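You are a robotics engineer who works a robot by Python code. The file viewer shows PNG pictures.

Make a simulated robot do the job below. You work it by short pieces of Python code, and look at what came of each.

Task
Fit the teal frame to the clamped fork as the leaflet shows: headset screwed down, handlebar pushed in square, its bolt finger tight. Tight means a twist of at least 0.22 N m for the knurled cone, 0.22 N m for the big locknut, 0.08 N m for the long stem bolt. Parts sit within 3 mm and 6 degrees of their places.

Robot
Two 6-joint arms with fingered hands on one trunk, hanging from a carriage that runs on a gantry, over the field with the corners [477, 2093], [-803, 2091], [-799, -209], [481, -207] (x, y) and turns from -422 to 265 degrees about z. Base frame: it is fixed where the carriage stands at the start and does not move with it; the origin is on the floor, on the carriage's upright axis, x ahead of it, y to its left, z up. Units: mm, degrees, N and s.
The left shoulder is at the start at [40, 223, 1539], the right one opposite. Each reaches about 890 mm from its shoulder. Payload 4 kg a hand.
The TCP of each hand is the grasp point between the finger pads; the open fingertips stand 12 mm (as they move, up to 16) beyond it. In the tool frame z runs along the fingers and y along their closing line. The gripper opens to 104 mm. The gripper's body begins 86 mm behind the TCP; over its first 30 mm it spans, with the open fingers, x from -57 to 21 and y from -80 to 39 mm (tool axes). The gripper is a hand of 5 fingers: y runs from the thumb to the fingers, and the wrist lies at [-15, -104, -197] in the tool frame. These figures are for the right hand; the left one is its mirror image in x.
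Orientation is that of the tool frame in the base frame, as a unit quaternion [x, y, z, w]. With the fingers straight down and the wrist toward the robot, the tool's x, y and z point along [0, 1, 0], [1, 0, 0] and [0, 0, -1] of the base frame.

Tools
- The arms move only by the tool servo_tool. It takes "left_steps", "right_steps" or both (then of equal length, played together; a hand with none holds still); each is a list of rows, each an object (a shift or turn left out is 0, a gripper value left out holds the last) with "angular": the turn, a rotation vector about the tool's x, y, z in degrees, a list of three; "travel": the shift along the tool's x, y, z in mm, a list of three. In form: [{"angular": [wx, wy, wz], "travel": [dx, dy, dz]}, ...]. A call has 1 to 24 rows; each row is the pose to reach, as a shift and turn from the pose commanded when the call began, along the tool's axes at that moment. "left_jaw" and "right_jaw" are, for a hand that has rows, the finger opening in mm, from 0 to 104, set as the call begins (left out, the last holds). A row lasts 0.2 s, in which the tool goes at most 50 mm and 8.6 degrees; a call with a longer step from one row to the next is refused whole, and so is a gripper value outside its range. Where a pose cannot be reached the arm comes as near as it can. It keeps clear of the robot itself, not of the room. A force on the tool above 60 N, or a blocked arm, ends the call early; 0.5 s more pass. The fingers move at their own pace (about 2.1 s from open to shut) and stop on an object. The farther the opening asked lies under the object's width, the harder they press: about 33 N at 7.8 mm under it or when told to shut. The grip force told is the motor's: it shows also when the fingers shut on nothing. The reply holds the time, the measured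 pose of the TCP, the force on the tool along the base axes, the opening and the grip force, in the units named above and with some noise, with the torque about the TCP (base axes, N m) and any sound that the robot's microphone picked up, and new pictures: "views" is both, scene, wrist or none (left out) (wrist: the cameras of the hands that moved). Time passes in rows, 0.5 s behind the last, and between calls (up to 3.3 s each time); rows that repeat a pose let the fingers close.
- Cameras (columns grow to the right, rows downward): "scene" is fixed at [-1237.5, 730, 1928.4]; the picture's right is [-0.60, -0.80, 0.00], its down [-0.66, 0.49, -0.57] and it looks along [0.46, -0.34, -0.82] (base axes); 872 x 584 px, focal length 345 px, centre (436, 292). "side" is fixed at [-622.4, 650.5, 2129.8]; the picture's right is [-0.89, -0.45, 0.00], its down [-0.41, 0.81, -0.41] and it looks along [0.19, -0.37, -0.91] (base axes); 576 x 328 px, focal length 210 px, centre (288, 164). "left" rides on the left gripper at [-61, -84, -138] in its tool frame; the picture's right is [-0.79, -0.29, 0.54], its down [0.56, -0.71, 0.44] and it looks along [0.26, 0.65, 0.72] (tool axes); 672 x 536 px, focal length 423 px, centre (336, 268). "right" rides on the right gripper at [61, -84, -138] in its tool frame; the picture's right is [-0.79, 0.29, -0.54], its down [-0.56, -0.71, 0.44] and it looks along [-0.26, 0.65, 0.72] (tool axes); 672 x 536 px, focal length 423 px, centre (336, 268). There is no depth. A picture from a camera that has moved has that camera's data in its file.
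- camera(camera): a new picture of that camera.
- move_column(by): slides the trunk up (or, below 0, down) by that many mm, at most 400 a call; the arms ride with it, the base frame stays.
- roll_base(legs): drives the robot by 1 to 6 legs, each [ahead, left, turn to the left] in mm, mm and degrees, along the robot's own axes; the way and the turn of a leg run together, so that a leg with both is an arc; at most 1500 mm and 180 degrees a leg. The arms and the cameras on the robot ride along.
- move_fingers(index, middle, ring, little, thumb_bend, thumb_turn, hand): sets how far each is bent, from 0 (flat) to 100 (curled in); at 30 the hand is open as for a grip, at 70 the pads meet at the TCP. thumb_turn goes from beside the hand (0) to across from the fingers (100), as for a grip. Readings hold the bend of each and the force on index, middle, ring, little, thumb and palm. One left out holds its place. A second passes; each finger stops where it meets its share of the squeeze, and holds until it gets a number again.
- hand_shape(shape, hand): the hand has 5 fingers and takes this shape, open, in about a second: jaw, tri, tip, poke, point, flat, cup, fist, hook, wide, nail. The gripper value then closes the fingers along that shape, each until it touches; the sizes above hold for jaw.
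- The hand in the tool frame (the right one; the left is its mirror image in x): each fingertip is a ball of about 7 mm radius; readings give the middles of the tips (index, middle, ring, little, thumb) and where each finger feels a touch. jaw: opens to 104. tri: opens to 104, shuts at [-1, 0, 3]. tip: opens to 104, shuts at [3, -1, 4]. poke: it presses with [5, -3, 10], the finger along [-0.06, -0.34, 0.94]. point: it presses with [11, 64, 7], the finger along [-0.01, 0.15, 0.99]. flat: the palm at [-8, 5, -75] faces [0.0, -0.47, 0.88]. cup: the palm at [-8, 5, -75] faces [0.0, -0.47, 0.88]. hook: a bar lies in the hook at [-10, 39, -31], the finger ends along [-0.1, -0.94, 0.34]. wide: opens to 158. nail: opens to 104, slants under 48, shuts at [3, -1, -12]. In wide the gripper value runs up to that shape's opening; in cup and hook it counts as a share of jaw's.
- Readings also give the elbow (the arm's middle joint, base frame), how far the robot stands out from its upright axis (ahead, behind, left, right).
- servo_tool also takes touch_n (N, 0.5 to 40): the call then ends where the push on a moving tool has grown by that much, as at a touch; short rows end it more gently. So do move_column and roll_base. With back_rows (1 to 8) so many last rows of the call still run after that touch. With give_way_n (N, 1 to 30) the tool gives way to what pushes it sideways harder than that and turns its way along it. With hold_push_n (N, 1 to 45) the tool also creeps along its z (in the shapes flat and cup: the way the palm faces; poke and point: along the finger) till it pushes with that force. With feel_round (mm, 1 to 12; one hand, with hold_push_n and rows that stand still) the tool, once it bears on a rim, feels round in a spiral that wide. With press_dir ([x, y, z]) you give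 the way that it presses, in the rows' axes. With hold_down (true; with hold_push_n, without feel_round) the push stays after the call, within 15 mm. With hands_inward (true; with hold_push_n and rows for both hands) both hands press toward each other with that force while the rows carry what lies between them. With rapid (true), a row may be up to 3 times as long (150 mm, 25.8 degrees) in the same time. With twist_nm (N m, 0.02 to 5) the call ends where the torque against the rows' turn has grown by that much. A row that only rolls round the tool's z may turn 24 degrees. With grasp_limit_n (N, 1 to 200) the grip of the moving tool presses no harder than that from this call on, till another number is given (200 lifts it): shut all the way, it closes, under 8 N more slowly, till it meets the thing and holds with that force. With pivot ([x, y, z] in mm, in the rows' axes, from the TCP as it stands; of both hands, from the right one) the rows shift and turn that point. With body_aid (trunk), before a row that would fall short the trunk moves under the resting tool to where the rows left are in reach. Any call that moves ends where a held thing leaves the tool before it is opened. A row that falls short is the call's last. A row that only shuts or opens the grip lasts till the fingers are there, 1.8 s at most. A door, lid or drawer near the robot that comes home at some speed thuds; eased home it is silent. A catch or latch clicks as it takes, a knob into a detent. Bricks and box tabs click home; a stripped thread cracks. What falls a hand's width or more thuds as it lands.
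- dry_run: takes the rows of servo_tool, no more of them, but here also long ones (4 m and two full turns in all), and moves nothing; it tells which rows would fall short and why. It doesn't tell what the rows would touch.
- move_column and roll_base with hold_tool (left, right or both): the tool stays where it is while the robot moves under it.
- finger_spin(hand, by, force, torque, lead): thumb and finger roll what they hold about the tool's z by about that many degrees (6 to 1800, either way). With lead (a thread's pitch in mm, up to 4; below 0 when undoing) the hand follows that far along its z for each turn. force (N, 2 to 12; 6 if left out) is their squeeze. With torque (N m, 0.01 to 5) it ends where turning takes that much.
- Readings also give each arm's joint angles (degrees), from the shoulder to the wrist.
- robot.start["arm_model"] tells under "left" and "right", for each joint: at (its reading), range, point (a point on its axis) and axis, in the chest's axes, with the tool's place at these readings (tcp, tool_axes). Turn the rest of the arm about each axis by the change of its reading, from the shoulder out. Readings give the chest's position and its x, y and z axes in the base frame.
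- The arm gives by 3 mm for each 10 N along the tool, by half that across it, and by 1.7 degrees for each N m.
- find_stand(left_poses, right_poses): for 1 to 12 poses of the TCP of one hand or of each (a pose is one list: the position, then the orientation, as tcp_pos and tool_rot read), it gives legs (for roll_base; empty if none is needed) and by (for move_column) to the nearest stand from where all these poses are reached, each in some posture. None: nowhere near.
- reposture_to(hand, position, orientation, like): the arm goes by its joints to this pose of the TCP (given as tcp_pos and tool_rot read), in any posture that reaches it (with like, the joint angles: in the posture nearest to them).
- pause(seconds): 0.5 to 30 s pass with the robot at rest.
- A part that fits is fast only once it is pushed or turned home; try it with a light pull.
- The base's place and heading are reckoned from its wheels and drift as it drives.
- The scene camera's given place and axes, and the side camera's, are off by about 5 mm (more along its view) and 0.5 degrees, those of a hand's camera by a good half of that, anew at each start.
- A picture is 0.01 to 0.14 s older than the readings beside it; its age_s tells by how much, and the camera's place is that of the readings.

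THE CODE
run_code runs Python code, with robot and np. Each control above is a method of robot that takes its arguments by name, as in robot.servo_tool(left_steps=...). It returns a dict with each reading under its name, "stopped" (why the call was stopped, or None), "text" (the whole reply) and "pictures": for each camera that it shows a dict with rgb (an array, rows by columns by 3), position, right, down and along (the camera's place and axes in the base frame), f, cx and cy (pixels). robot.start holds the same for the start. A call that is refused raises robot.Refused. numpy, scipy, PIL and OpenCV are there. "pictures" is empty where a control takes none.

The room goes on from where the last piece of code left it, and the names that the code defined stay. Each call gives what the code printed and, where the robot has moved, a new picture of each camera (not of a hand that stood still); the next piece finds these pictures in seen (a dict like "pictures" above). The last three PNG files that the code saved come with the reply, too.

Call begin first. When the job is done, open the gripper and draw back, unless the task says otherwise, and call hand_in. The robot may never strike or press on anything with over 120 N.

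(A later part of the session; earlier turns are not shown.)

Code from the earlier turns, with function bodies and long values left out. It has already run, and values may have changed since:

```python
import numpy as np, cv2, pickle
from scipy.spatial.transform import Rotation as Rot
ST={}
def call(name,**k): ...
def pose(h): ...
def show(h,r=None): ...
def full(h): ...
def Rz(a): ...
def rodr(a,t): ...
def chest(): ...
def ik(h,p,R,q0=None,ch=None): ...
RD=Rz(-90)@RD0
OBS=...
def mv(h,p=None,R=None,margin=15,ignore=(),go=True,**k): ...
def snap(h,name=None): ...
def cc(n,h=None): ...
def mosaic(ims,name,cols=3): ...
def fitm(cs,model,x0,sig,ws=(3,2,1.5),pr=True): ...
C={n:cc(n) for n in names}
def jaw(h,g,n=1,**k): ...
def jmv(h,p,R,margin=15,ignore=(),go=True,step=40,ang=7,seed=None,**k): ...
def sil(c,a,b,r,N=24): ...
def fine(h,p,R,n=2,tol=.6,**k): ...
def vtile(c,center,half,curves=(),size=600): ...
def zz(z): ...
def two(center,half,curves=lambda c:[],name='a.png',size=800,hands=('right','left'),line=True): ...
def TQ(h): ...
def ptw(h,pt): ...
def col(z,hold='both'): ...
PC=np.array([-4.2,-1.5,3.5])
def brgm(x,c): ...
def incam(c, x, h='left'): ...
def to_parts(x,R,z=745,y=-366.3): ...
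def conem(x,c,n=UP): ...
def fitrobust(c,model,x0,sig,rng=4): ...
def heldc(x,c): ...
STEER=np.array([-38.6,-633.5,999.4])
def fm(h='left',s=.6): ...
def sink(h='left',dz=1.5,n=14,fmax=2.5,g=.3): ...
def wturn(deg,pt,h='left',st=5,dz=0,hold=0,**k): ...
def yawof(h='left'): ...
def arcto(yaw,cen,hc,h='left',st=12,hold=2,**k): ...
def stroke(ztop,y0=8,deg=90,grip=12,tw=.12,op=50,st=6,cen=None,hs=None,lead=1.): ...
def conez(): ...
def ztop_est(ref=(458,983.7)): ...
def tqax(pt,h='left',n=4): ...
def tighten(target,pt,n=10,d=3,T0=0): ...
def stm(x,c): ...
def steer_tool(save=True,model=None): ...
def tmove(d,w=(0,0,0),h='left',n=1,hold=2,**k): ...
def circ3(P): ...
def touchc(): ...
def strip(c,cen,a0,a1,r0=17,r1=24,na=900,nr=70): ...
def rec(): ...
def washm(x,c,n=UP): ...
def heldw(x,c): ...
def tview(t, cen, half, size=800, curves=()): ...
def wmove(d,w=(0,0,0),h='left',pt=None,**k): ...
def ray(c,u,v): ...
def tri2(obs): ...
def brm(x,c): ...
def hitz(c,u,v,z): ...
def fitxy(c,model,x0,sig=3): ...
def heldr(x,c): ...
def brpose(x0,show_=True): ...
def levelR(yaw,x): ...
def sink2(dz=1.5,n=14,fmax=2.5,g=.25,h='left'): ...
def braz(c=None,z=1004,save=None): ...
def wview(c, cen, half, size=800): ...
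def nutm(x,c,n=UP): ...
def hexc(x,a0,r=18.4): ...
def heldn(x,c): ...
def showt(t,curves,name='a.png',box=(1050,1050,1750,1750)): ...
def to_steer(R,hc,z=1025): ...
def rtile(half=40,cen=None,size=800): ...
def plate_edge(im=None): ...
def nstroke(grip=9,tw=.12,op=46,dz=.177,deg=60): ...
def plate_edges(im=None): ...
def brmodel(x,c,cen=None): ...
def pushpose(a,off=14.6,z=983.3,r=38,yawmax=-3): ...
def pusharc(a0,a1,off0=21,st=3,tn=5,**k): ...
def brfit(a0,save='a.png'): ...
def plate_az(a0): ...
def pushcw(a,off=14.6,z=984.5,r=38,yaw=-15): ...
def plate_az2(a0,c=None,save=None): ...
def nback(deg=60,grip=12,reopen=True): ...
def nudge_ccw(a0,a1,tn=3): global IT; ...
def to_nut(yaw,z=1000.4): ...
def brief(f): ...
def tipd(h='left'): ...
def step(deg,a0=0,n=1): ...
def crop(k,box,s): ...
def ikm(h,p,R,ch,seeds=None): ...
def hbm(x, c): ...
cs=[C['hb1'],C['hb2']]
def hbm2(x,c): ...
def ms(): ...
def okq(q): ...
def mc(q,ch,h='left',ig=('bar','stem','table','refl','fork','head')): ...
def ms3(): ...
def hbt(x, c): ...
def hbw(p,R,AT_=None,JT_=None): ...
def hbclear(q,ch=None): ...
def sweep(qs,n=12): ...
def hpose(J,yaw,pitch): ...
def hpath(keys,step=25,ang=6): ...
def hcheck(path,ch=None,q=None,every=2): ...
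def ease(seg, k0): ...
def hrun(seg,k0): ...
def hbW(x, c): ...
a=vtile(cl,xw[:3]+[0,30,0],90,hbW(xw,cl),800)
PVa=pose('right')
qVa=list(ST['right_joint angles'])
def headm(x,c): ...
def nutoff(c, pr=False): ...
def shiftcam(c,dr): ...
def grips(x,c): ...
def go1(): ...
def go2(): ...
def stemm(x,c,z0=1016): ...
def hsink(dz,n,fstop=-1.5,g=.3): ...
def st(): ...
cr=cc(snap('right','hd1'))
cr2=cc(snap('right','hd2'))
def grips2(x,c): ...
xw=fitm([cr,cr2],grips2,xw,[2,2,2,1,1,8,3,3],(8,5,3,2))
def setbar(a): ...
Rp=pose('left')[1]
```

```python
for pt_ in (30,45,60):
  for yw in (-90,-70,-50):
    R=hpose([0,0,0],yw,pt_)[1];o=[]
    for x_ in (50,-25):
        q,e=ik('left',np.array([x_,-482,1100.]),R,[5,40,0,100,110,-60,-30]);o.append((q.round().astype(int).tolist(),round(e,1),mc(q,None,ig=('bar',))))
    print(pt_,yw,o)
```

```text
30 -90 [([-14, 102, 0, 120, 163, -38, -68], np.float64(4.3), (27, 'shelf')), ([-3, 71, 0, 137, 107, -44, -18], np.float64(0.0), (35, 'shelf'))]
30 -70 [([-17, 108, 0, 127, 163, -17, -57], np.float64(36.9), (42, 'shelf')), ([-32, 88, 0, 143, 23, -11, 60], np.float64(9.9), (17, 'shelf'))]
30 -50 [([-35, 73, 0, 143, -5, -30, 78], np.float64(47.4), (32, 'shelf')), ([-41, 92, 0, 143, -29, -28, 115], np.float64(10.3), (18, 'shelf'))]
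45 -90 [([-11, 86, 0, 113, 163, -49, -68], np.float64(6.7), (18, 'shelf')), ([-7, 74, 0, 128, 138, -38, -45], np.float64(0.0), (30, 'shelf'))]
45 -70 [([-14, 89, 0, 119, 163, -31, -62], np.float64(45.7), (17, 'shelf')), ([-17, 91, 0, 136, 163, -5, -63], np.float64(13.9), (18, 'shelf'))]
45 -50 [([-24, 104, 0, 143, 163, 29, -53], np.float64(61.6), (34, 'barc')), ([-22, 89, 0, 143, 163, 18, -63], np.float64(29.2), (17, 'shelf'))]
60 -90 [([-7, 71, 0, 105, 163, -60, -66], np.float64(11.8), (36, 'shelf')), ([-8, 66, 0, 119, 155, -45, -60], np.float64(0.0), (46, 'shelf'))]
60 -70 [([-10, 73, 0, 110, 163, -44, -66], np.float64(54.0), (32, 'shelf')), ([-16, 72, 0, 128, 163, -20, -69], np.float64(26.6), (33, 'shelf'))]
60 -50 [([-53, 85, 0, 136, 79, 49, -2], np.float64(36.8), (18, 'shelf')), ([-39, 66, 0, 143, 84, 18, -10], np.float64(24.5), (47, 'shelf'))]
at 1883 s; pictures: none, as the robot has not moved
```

```python
for pt_ in (50,65,80):
  for yw in (-100,-90):
    R=hpose([0,0,0],yw,pt_)[1];o=[]
    for x_ in (25,-30):
        q,e=ik('left',np.array([x_,-540,1093.]),R);o.append((q.round().astype(int).tolist(),round(e,1),mc(q,None,ig=('bar','barc'))))
    print(pt_,yw,o)
```

```text
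50 -100 [([14, 51, 0, 102, 130, -75, -42], np.float64(0.0), (86, 'stem')), ([13, 43, 0, 110, 121, -73, -35], np.float64(0.0), (55, 'stem'))]
50 -90 [([5, 60, 0, 110, 135, -58, -44], np.float64(0.0), (66, 'shelf')), ([6, 50, 0, 118, 120, -56, -33], np.float64(0.0), (61, 'stem'))]
65 -100 [([12, 47, 0, 94, 142, -77, -48], np.float64(0.0), (86, 'stem')), ([11, 41, 0, 102, 135, -72, -43], np.float64(0.0), (51, 'stem'))]
65 -90 [([4, 54, 0, 101, 148, -62, -54], np.float64(0.0), (83, 'shelf')), ([4, 47, 0, 109, 138, -56, -46], np.float64(0.0), (59, 'stem'))]
80 -100 [([12, 42, 0, 85, 152, -81, -51], np.float64(0.0), (86, 'stem')), ([10, 37, 0, 93, 146, -75, -48], np.float64(0.0), (46, 'stem'))]
80 -90 [([4, 47, 0, 92, 158, -68, -59], np.float64(0.0), (86, 'stem')), ([3, 41, 0, 100, 151, -61, -55], np.float64(0.0), (56, 'stem'))]
at 1883 s; pictures: none, as the robot has not moved
```

```python
def baryaw(a0,c=None):
    c=c or cc(snap('right'))
    def m(x,c):
        A=Rz(x[0]);J=np.array([-36.5+x[1]*-.62,-634+x[1]*-.78,1049.3+x[2]]);eb=A@[0,-1,0];es=np.array([0,0,1.])
        return sil(c,J-es*18,J-es*30,10.33,8)+sil(c,J+eb*25,J+eb*50,9.3,10)+sil(c,J+eb*69.3+es*12,J+eb*86.3+es*36,9.3,10)+sil(c,J+eb*128+es*50.9,J+eb*190+es*50.9,13.55,16)
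    best=None
    x=fitm([c],m,np.array([a0,0,0.]),[6,2,2],(8,5,3,2),pr=False);return x.round(1)
print(baryaw(-15))
Rq=hpose([0,0,0],-100,50)[1]
mv('left',np.array([60,-590,1115.]),Rq);mv('left',np.array([42,-521,1103.]),Rq)
r=wmove([-30,0,0],n=15,touch_n=1.2);st()
a=-15
for i in range(6):
    r=wmove([-1,0,0],hold=3);f=np.array(ST['left_mean force']);a=baryaw(a)[0];print(a,f,ST['left_finger forces'],r.get('heard'))
    if f[0]>4 or a>-2:break
```

```text
[-15.   -0.    0.7]
mv left [  60. -590. 1115.] q [ 27.  46.   0.  88. 126. -86. -40.] ikerr 0.0 {'bar': (44, 1)} 
mv left [  42. -521. 1103.] q [ 10.  58.   0. 104. 138. -72. -46.] ikerr 0.0 {'bar': (15, 0)} 
Traceback (most recent call last):
  File "code260", line 10, in <module>
    mv('left',np.array([60,-590,1115.]),Rq);mv('left',np.array([42,-521,1103.]),Rq)
                                            ~~^^^^^^^^^^^^^^^^^^^^^^^^^^^^^^^^^^^^^
RuntimeError: move not made
at 1885 s; pictures: scene, left, side
```

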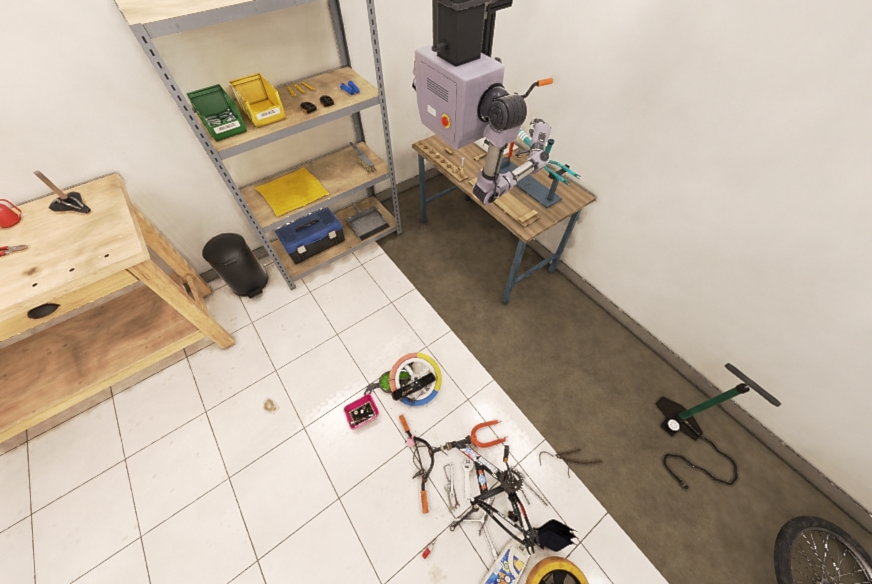

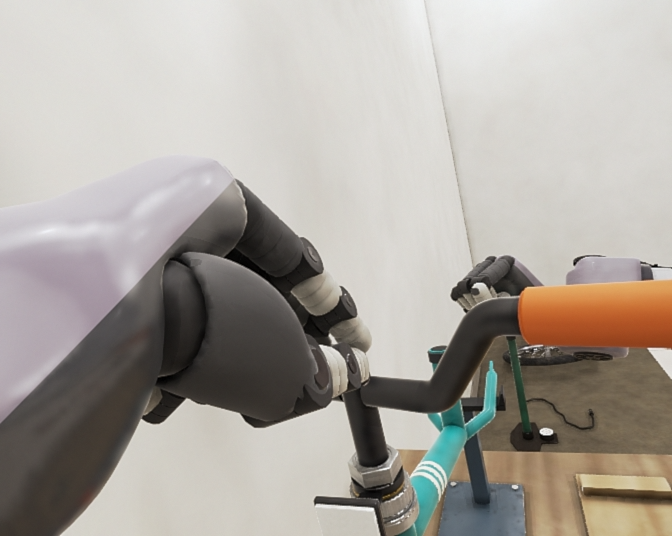

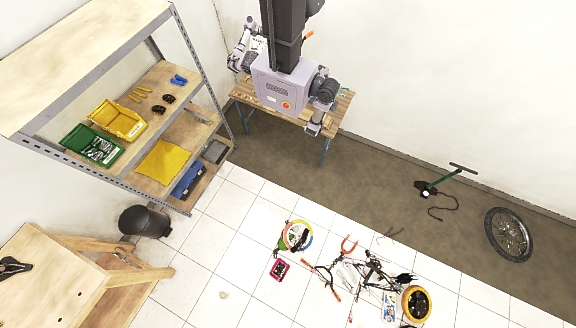

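```python
mv('left',np.array([44,-519,1103.]),Rq,margin=10)
r=wmove([-32,0,0],n=16,touch_n=1.2);st()
a=-15
for i in range(6):
    r=wmove([-1,0,0],hold=3);f=np.array(ST['left_mean force']);a=baryaw(a)[0];print(a,f,ST['left_finger forces'],r.get('heard'))
    if f[0]>4 or a>-2:break
```

```text
mv left [  44. -519. 1103.] q [  9.  59.   0. 104. 139. -72. -47.] ikerr 0.0 {'bar': (16, 0)} 
STOP stopped in row 12 (left hand): the force on the tool changed by as much as was asked; the commanded pose now l
[ 0.29 -0.01  0.32] [0.0, 0.0, 0.0, 0.1, 0.1, 0.0] 0.0 [  22.5 -522.6 1100.2] [None, None, None, None, [-2.8, -23.4, 6.6]]
-15.0 [ 1.21 -0.99  0.41] [0.1, 0.1, 0.1, 0.0, 0.0, 0.1] None
-15.0 [3.02 0.08 1.52] [0.1, 0.0, 0.0, 0.0, 0.0, 0.1] None
-15.0 [3.51 0.82 1.79] [6.6, 0.0, 0.0, 0.0, 0.0, 0.0] None
-15.0 [ 4.37 -0.21  2.22] [8.7, 0.0, 0.0, 0.1, 0.0, 0.1] None
at 1893 s; pictures: scene, left, side
```

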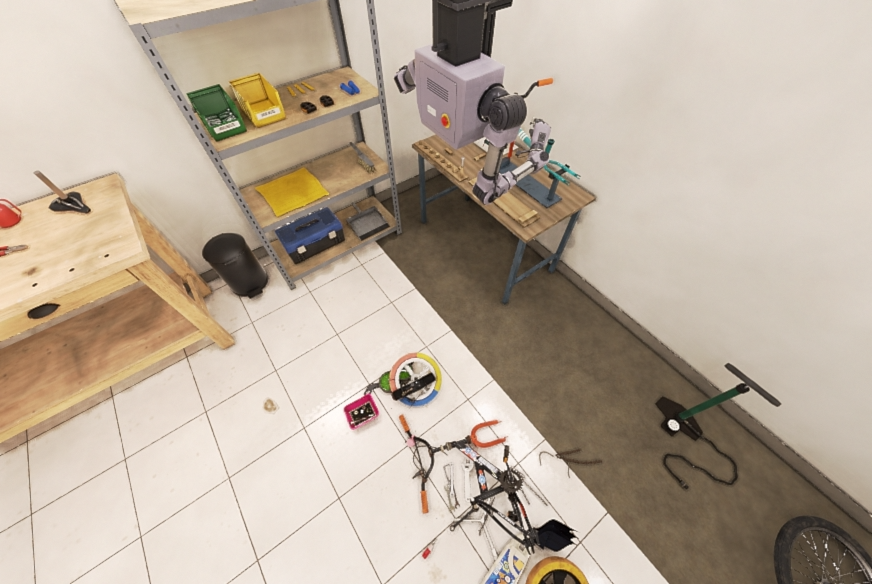

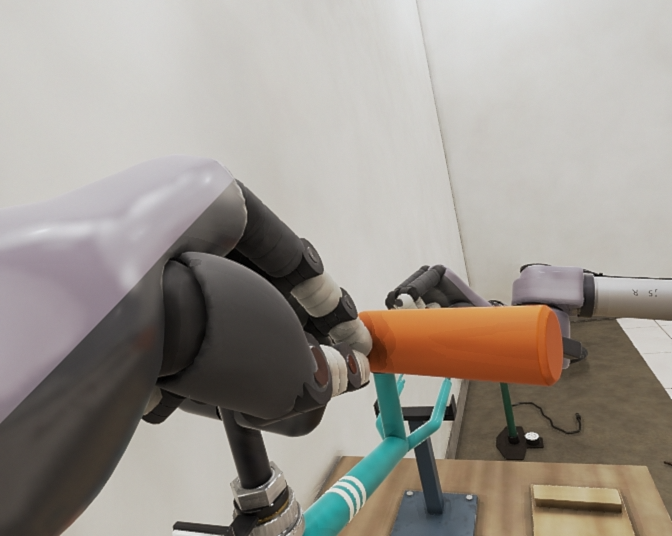

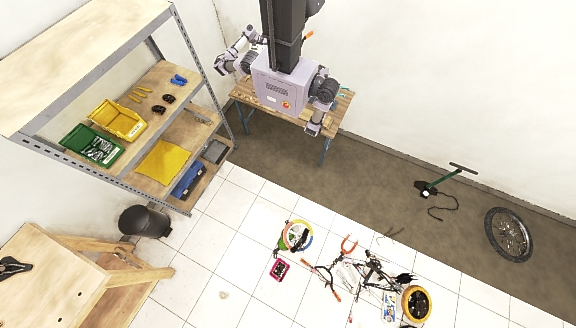

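```python
wmove([35,0,10],n=5)
for z in (1440,1500,1560,1615):
    ch=(np.array([*chest()[0][:2],z*1.]),chest()[1])
    o=[]
    for yw,zt in ((-95,1062),(-75,1062),(-60,1062),(-20,1090),(-60,1090),(-40,1230)):
        q,e=ik('left',zz(zt)-Rz(yw)@RD@PC,Rz(yw)@RD,[28,4,0,96,40,-106,-55],ch);o.append((yw,zt,q.round().astype(int).tolist(),round(e,1)))
    print(z,*o,sep='\n   ')
    q,e=ik('right',*pose('right'),None,ch);print('   right',q.round(),round(e,1),mc(q,ch,'right',ig=()))
    q,e=ik('right',*PVa,qVa,ch);print('   right1',q.round(),round(e,1),mc(q,ch,'right',ig=()))
```

```text
1440
   (-95, 1062, [34, 4, 0, 86, 46, -114, -75], np.float64(7.2))
   (-75, 1062, [29, 4, 0, 94, 42, -107, -58], np.float64(0.0))
   (-60, 1062, [25, 3, 0, 100, 35, -102, -46], np.float64(0.0))
   (-20, 1090, [20, -8, 0, 110, 4, -95, -18], np.float64(0.0))
   (-60, 1090, [26, 3, 0, 103, 36, -105, -44], np.float64(0.0))
   (-40, 1230, [35, 2, 0, 117, 30, -114, -19], np.float64(15.1))
   right [   1.   -2.    0.   73.  137.  -62. -119.] 0.0 (57, 'seat')
   right1 [ 41.  -9.   0.  43.  73. -78. -93.] 0.0 (52, 'seat')
1500
   (-95, 1062, [32, 3, 0, 77, 42, -109, -82], np.float64(0.0))
   (-75, 1062, [26, 3, 0, 87, 39, -100, -65], np.float64(0.0))
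   (-60, 1062, [21, 2, 0, 93, 34, -93, -52], np.float64(0.0))
   (-20, 1090, [15, -8, 0, 105, 5, -85, -19], np.float64(0.0))
   (-60, 1090, [23, 2, 0, 97, 34, -97, -49], np.float64(0.0))
   (-40, 1230, [30, -2, 0, 113, 23, -111, -25], np.float64(0.0))
   right [  10.   -2.    0.   47.  142.  -75. -130.] 0.0 (57, 'seat')
   right1 [  47.   -9.    0.   21.   77.  -70. -109.] 14.2 (65, 'seat')
1560
   (-95, 1062, [32, 2, 0, 66, 39, -100, -90], np.float64(0.0))
   (-75, 1062, [25, 3, 0, 78, 38, -92, -71], np.float64(0.0))
   (-60, 1062, [20, 2, 0, 84, 34, -85, -58], np.float64(0.0))
   (-20, 1090, [12, -7, 0, 97, 6, -74, -20], np.float64(0.0))
   (-60, 1090, [20, 2, 0, 89, 34, -89, -55], np.float64(0.0))
   (-40, 1230, [24, -2, 0, 109, 22, -103, -29], np.float64(0.0))
   right [  22.   -1.    0.   18.  143.  -84. -141.] 18.9 (74, 'seat')
   right1 [  43.   -9.    0.   21.   76.  -63. -113.] 39.1 (67, 'bar')
1615
   (-95, 1062, [35, 2, 0, 51, 38, -91, -97], np.float64(0.0))
   (-75, 1062, [26, 3, 0, 66, 38, -83, -78], np.float64(0.0))
   (-60, 1062, [20, 2, 0, 74, 34, -76, -63], np.float64(0.0))
   (-20, 1090, [11, -6, 0, 89, 7, -65, -22], np.float64(0.0))
   (-60, 1090, [20, 2, 0, 79, 34, -81, -60], np.float64(0.0))
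   (-40, 1230, [20, -1, 0, 105, 21, -94, -32], np.float64(0.0))
   right [  20.   -1.    0.   18.  141.  -78. -143.] 48.9 (102, 'seat')
   right1 [  40.  -10.    0.   21.   75.  -57. -117.] 64.6 (69, 'bar')
at 1895 s; pictures: scene, left, side
```

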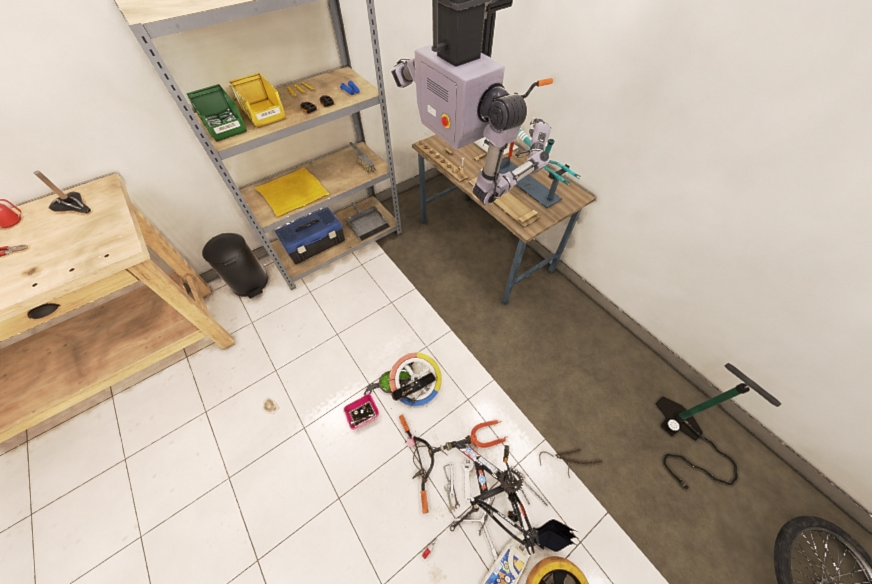

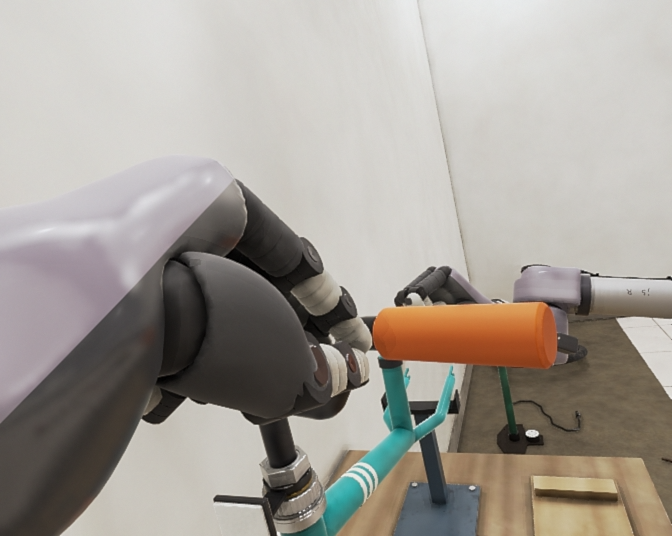

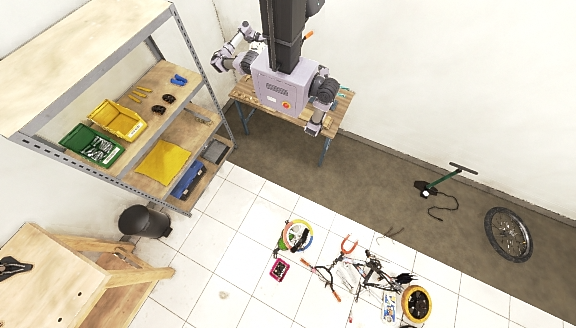

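```python
col(1505,hold='right')
call('hand_shape',shape='tip',hand='left');jaw('left',46,4,grasp_limit_n=26)
HS=np.array([-3.5,-1,3.5])
Rt=Rz(-85)@RD
jmv('left',zz(1200)-Rt@HS,Rt,seed=[28,3,0,95,38,-108,-62])
mv('left',zz(1105)-Rt@HS,Rt,ignore=('bar',))
fine('left',zz(1088)-Rt@HS,Rt)
call('pause',seconds=.5)
cs=two(zz(1072),40,name='a.png');C['top2']=cs[1]
wview(cs[1],zz(1073),40).save('b.png')
```

```text
chest [-229.4  -97.5 1504.1] None
Traceback (most recent call last):
  File "code263", line 5, in <module>
    jmv('left',zz(1200)-Rt@HS,Rt,seed=[28,3,0,95,38,-108,-62])
    ~~~^^^^^^^^^^^^^^^^^^^^^^^^^^^^^^^^^^^^^^^^^^^^^^^^^^^^^^^
RuntimeError: no ik [  33.52    7.74    0.     98.74   53.58 -114.    -56.27] 16.499624849244327
at 1901 s; pictures: scene, left, side
```

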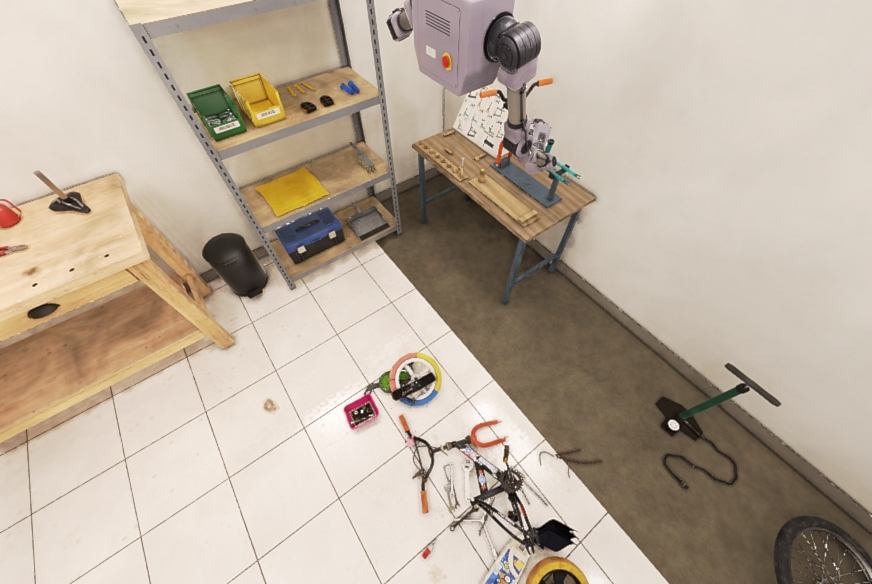

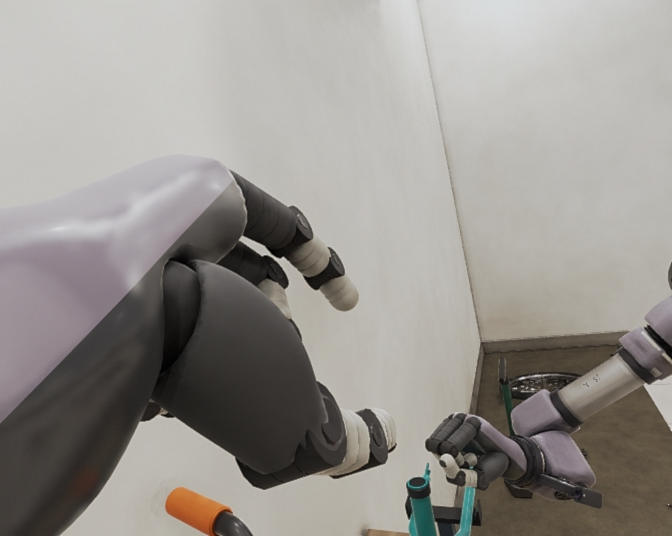

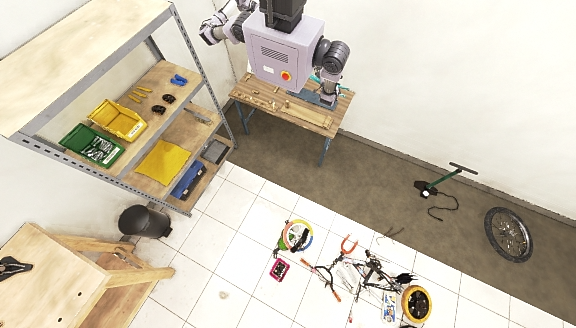

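```python
R5=Rz(-55)@RD
jmv('left',zz(1190)-R5@HS,R5,seed=[26,2,0,105,35,-108,-40])
mv('left',zz(1125)-Rz(-70)@RD@HS,Rz(-70)@RD,ignore=('bar',))
mv('left',zz(1100)-Rt@HS,Rt,ignore=('bar','stem'))
fine('left',zz(1086)-Rt@HS,Rt)
call('pause',seconds=.5);print(ST['left_joint angles'])
cs=two(zz(1072),40,name='a.png');C['top2']=cs[1]
wview(cs[1],zz(1073),40).save('b.png')
```

```text
mv left [ -38. -637. 1128.] q [  27.    4.    0.   96.   40. -105.  -54.] ikerr 0.0 {'bar': (11, 0)} 
mv left [ -39. -637. 1104.] q [  30.    4.    0.   87.   43. -109.  -69.] ikerr 0.0 {'bar': (3, 0), 'stem': (26, 0), 'barc': (34, 0)} 
fine err [-0.32  1.31  0.39] [-0.08 -0.01  0.14]
[29.2, 3.4, 0.0, 86.0, 42.2, -107.0, -70.6]
right dir [-0.61 -0.79  0.  ] dist 336.0
right dir [-0.65  0.76  0.  ] dist 186.0
at 1908 s; pictures: scene, left, side, a.png, b.png
```

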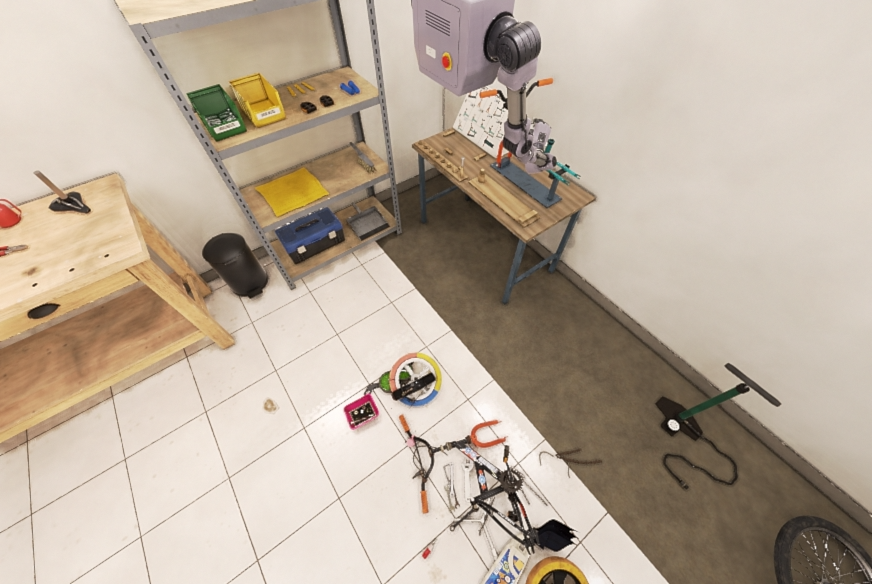

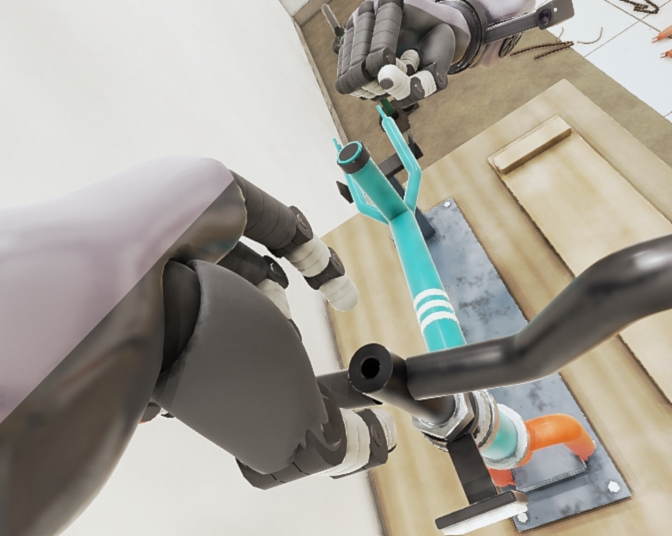

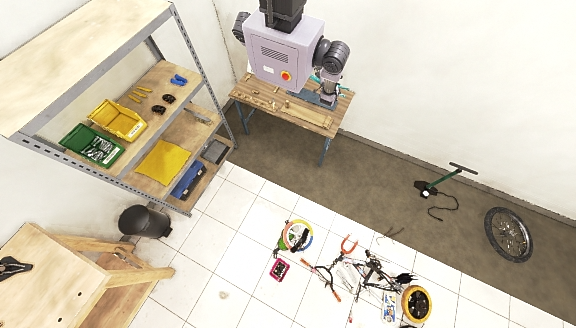

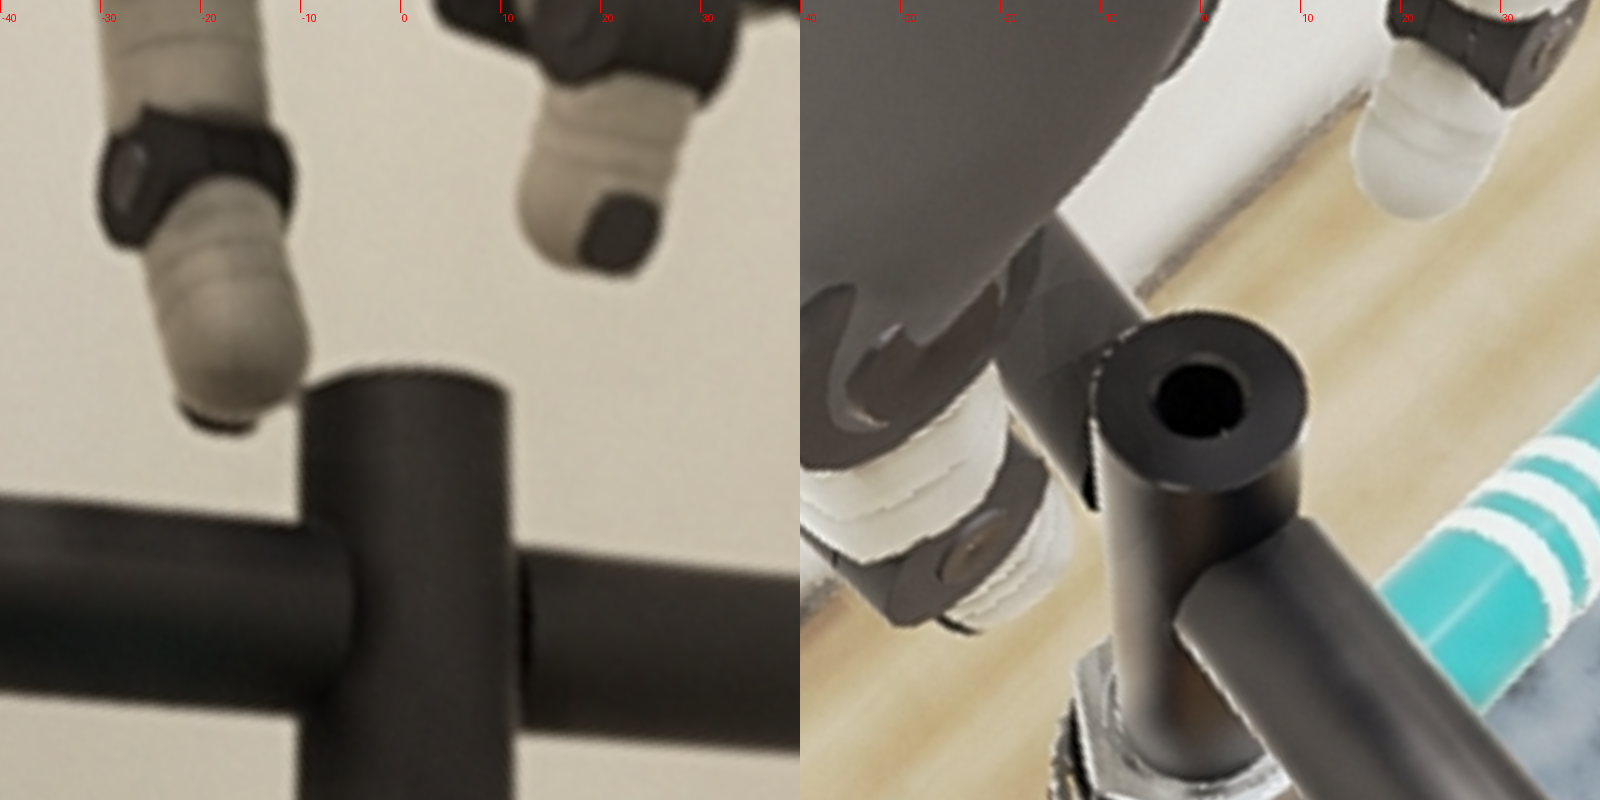

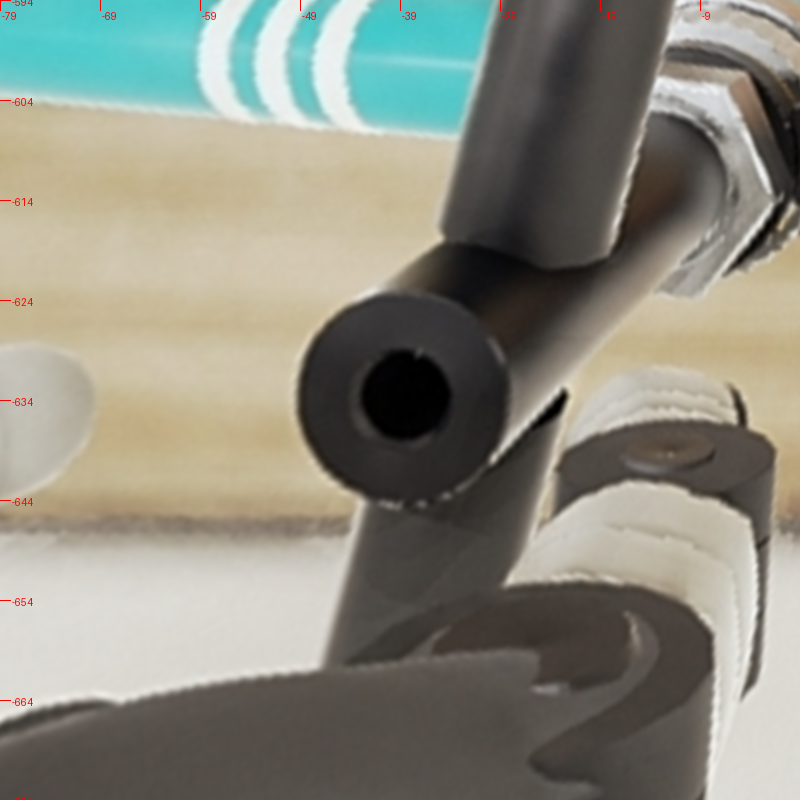

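```python
c=ptw('left',HS);wmove([STEER[0]-c[0]+.3,STEER[1]-c[1]+.3,1058-c[2]],n=8,touch_n=2);print(ptw('left',HS))
jaw('left',3,7,grasp_limit_n=24);f=fm();print(f,ST['left_finger forces'],ST['left_touch'],tipd())
R=pose('left')[1];d=np.clip(f[:2]*.2,-1,1);wmove([d[0],d[1],0],hold=2)
for i in range(10):
    r=wmove([0,0,1],hold=4);f=np.array(ST['left_mean force']);print(f,ptw('left',HS).round(1),TQ('left'),ST['left_finger forces'],ST['left_touch'][0],ST['left_touch'][4],r.get('heard'),r['stopped'])
    if r.get('heard') or f[2]<-21 or r['stopped']:break
print(baryaw(-15))
cs=two(zz(1060),40,name='a.png')
```

```text
[ -37.92 -633.83 1058.69]
[-2.01 -4.18 -0.19] [22.5, 0.0, 0.0, 0.0, 21.8, 0.1] [[-6.1, 9.2, 3.6], None, None, None, [0.7, -9.7, 2.5]] 27.1
[-1.16 -5.63 -0.02] [ -39.4 -636.8 1058.1] [ 0.02  0.03 -0.08] [22.4, 0.0, 0.0, 0.0, 24.5, 0.1] [-6.2, 9.1, 3.6] [-1.1, -10.3, 2.0] None None
[-0.02 -5.46 -1.94] [ -39.  -637.6 1058.4] [-0.01  0.02 -0.1 ] [21.5, 0.0, 0.0, 0.0, 24.7, 0.0] [-5.8, 8.2, 4.6] [-1.0, -10.6, 2.2] None None
[-0.29 -7.94 -4.28] [ -38.9 -637.7 1058.7] [-0.04  0.02 -0.17] [22.1, 0.0, 0.1, 0.0, 25.8, 0.1] [-6.4, 9.0, 3.5] [-1.4, -10.8, 2.2] None None
[-0.68 -8.59 -6.62] [ -38.8 -636.2 1058.1] [-0.02  0.05 -0.12] [21.9, 0.0, 0.0, 0.0, 25.4, 0.0] [-6.2, 9.3, 4.0] [-1.9, -10.8, 2.0] None None
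[-0.65 -9.38 -9.09] [ -38.9 -636.2 1058.5] [-0.06  0.05 -0.16] [21.6, 0.1, 0.1, 0.0, 25.1, 0.1] [-6.4, 8.3, 3.6] [-1.8, -11.4, 2.5] None None
[ -1.7  -11.57 -12.06] [ -39.1 -636.8 1060.4] [-0.05  0.1  -0.17] [22.1, 0.0, 0.0, 0.1, 24.8, 0.1] [-5.5, 9.0, 4.0] [-2.5, -11.4, 1.8] None None
[ -1.19 -11.53 -13.26] [ -37.9 -636.5 1061.1] [-0.09  0.05 -0.18] [22.2, 0.1, 0.0, 0.0, 26.0, 0.1] [-6.0, 9.8, 3.8] [-3.0, -11.8, 1.9] None None
[ -2.5   -8.42 -10.94] [ -38.7 -635.  1062.2] [-0.03  0.    0.05] [20.8, 0.1, 0.0, 0.0, 19.4, 0.0] [-6.1, 8.9, 4.7] [0.7, -9.2, 2.4] None None
[ -1.31  -7.96 -12.02] [ -40.3 -636.6 1061.9] [-0.08  0.05  0.01] [20.7, 0.0, 0.0, 0.1, 21.9, 0.1] [-6.2, 9.2, 4.5] [-0.5, -9.5, 2.2] None None
[ -1.15  -9.74 -12.27] [ -40.6 -636.9 1064. ] [-0.08  0.08 -0.04] [20.9, 0.0, 0.0, 0.0, 23.3, 0.0] [-6.2, 8.1, 4.4] [0.5, -9.1, 1.9] None None
[-15.1   2.2   0.9]
right dir [-0.61 -0.79  0.  ] dist 333.0
right dir [-0.63  0.78  0.  ] dist 175.0
at 1925 s; pictures: scene, left, side, a.png
```

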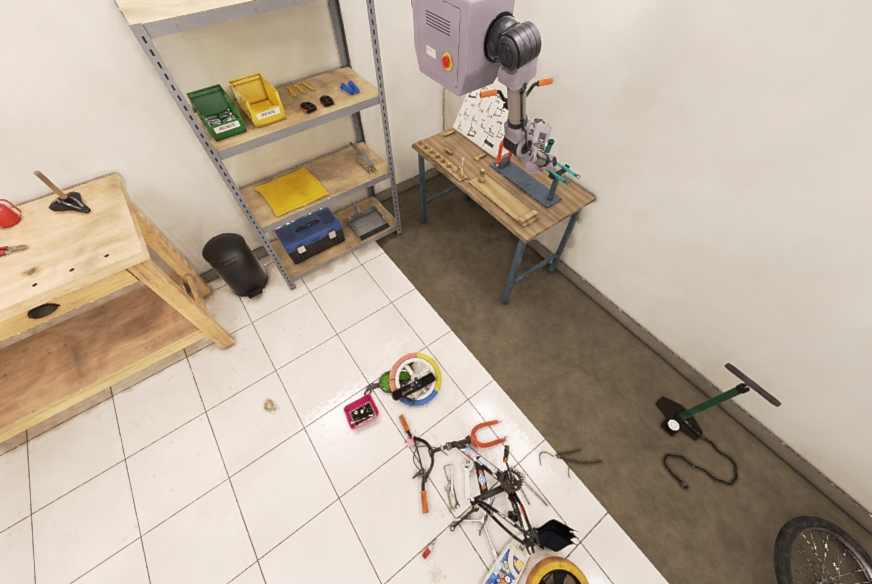

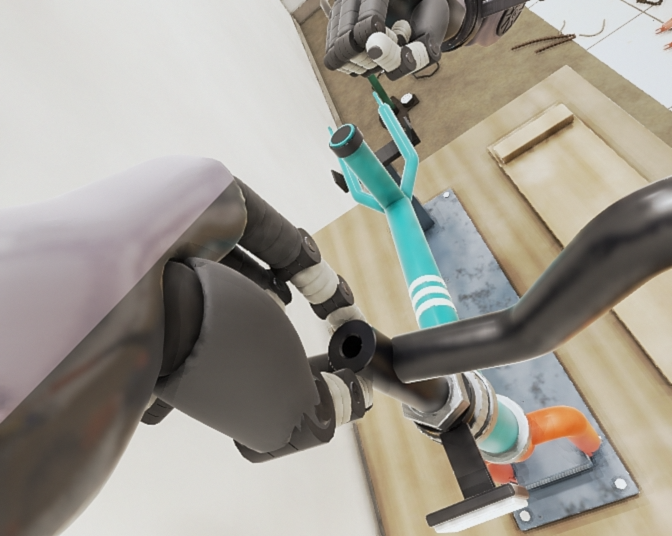

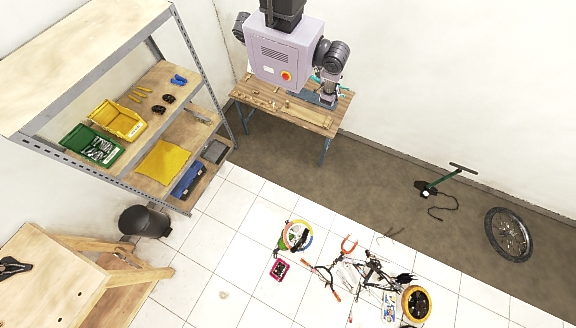

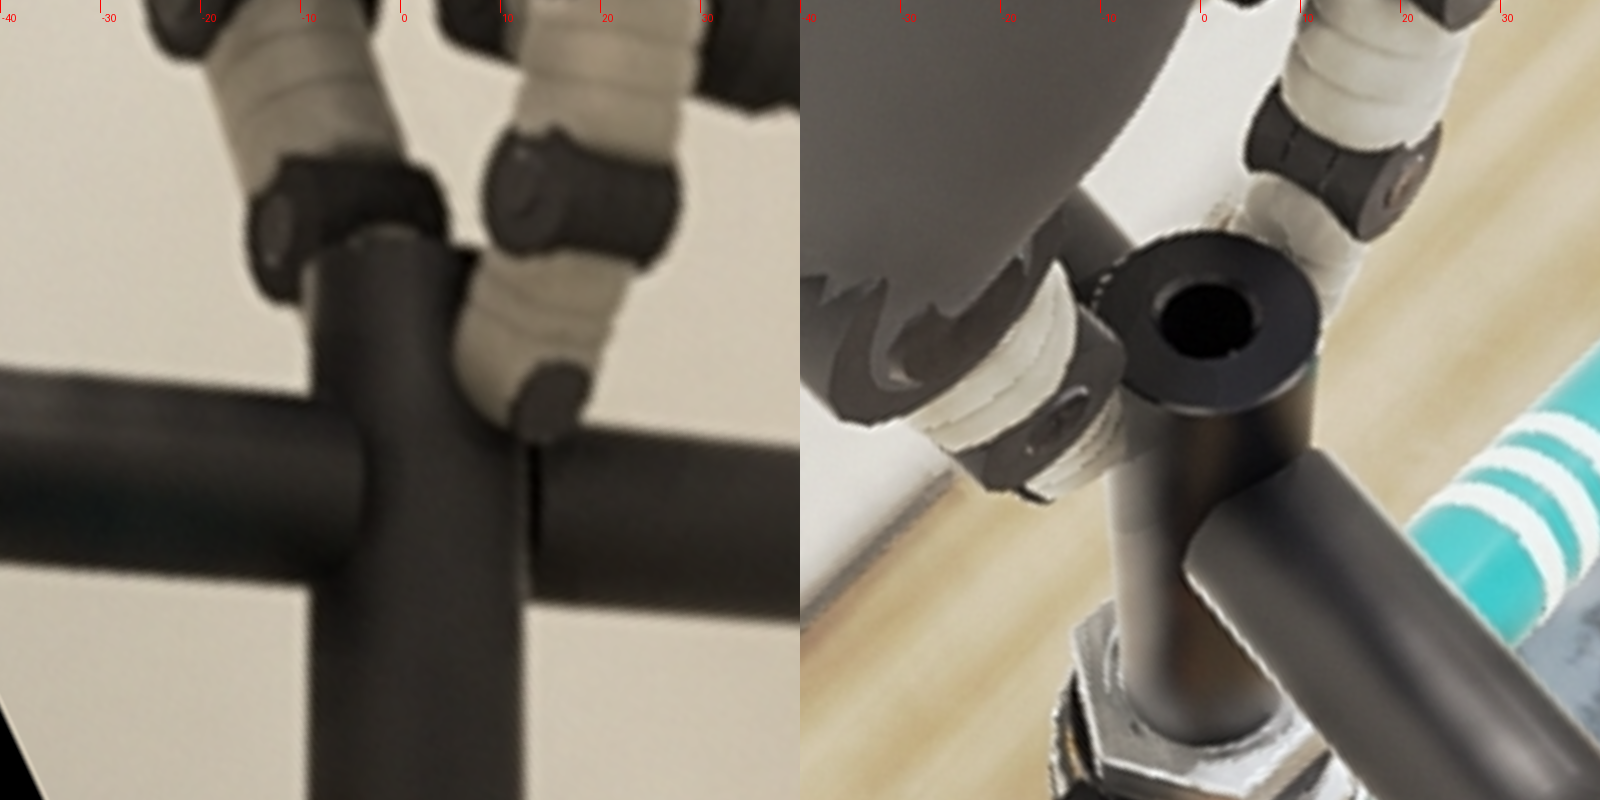

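```python
wmove([0,0,-3.5],hold=2)
r=jaw('left',50,6);print(r.get('heard'));st()
wmove([0,0,45],n=8,touch_n=3)
call('hand_shape',shape='tri',hand='left');jaw('left',48,4,grasp_limit_n=32);full('left')
print(baryaw(-15))
eb=np.array([np.sin(np.radians(15)),np.cos(np.radians(15)),0])
HT2=np.array([1,-.5,3.5])
for z in (1505,1530):
  for yw in (-100,-105):
    ch=(np.array([*chest()[0][:2],z*1.]),chest()[1]);R=Rz(yw)@RD
    for zt in (1042,1085):
        q,e=ik('left',zz(zt)+eb*30-R@HT2,R,None,ch);print(z,yw,zt,q.round(),round(e,1))
  q,e=ik('right',*pose('right'),None,ch);print('   right',q.round(),round(e,1))
```

```text
None
[0.49 0.19 0.02] [0.1, 0.1, 0.1, 0.0, 0.0, 0.1] 49.9 [ -38.7 -646.  1063. ] [[-8.0, 8.1, 4.6], None, None, None, [-2.2, -10.2, 1.5]]
left p [ -37.9 -638.5 1112.4] F [-0.8  0.3  0.4] T [-0.01  0.05  0.02] gap 48.0 grip 0.1 ff [0.0, 0.1, 0.0, 0.0, 0.1, 0.1] stop None
  axes x [ 0.09 -1.    0.  ] y [-1.   -0.09 -0.  ] z [ 0. -0. -1.] q [30.5, 3.7, 0.0, 88.1, 43.0, -109.5, -68.5] elbow [17.7, -336.2, 1224.7]
  tips [[-7.7, 30.2, 4.4], [10.4, 30.4, 4.5], [25.9, -7.0, -55.7], [42.1, -9.0, -61.9], [0.0, -31.9, 2.2]] bend [51.0, 52.0, 95.0, 96.0, 51.0, 100.0]
[-15.1   1.4   1.4]
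1505 -100 1042 [  27.    4.    0.   81.   43. -111.  -87.] 0.0
1505 -100 1085 [  27.    5.    0.   88.   47. -114.  -81.] 6.9
1505 -105 1042 [  29.    3.    0.   78.   42. -113.  -92.] 0.0
1505 -105 1085 [  28.    5.    0.   87.   48. -114.  -85.] 15.2
   right [  11.   -2.    0.   45.  142.  -76. -131.] 0.0
1530 -100 1042 [  27.    3.    0.   76.   41. -107.  -90.] 0.0
1530 -100 1085 [  28.    4.    0.   84.   44. -113.  -85.] 0.0
1530 -105 1042 [  29.    3.    0.   74.   41. -109.  -95.] 0.0
1530 -105 1085 [  29.    4.    0.   82.   44. -114.  -89.] 4.7
   right [  23.   -1.    0.   17.  144.  -88. -140.] 2.1
at 1935 s; pictures: scene, left, side
```

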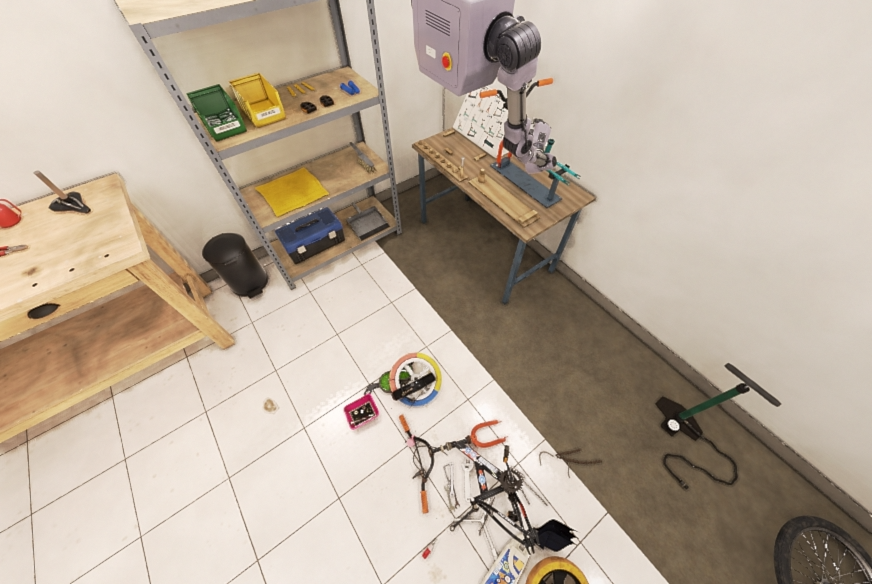

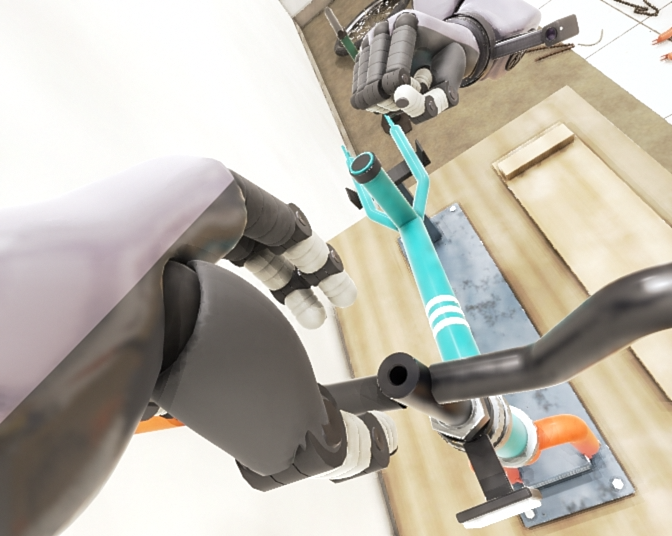

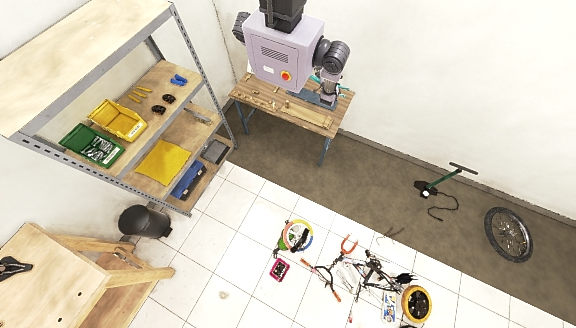

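```python
col(1530,hold='left')
Rb=rodr(eb,15)@Rz(-103)@RD;HB2=np.array([1,-.5,-3.])
cb=zz(1049.4)+eb*32
pb=cb-Rb@HB2
mv('left',pb-Rb[:,2]*45,Rb,ignore=('bar','barc','stem'))
fine('left',pb-Rb[:,2]*32,Rb)
r=tmove([0,0,32],n=12,touch_n=2);show('left');print(ptw('left',HB2)-cb,ST['left_joint angles'])
cs=two(cb,50,name='a.png')
```

```text
chest [-229.5  -97.5 1529.1] None
mv left [ -20. -604. 1090.] q [  31.   12.    0.   72.   65. -112.  -88.] ikerr 0.0 {'bar': (-5, 1), 'stem': (20, 1), 'barc': (24, 1)} 
fine err [0.22 0.1  0.08] [ 0.18 -0.1   0.14]
left p [ -31.6 -600.  1045.6] F [0.  0.4 0.2] T [0.04 0.01 0.01] gap 48.0 grip 0.2 ff [0.1, 0.0, 0.0, 0.0, 0.1, 0.1] stop None
[-0.29  1.31 -1.04] [31.1, 9.3, 0.0, 65.1, 60.1, -107.7, -94.8]
right dir [-0.53 -0.85  0.  ] dist 313.0
right dir [-0.25  0.97  0.  ] dist 169.0
at 1941 s; pictures: scene, right, left, side, a.png
```

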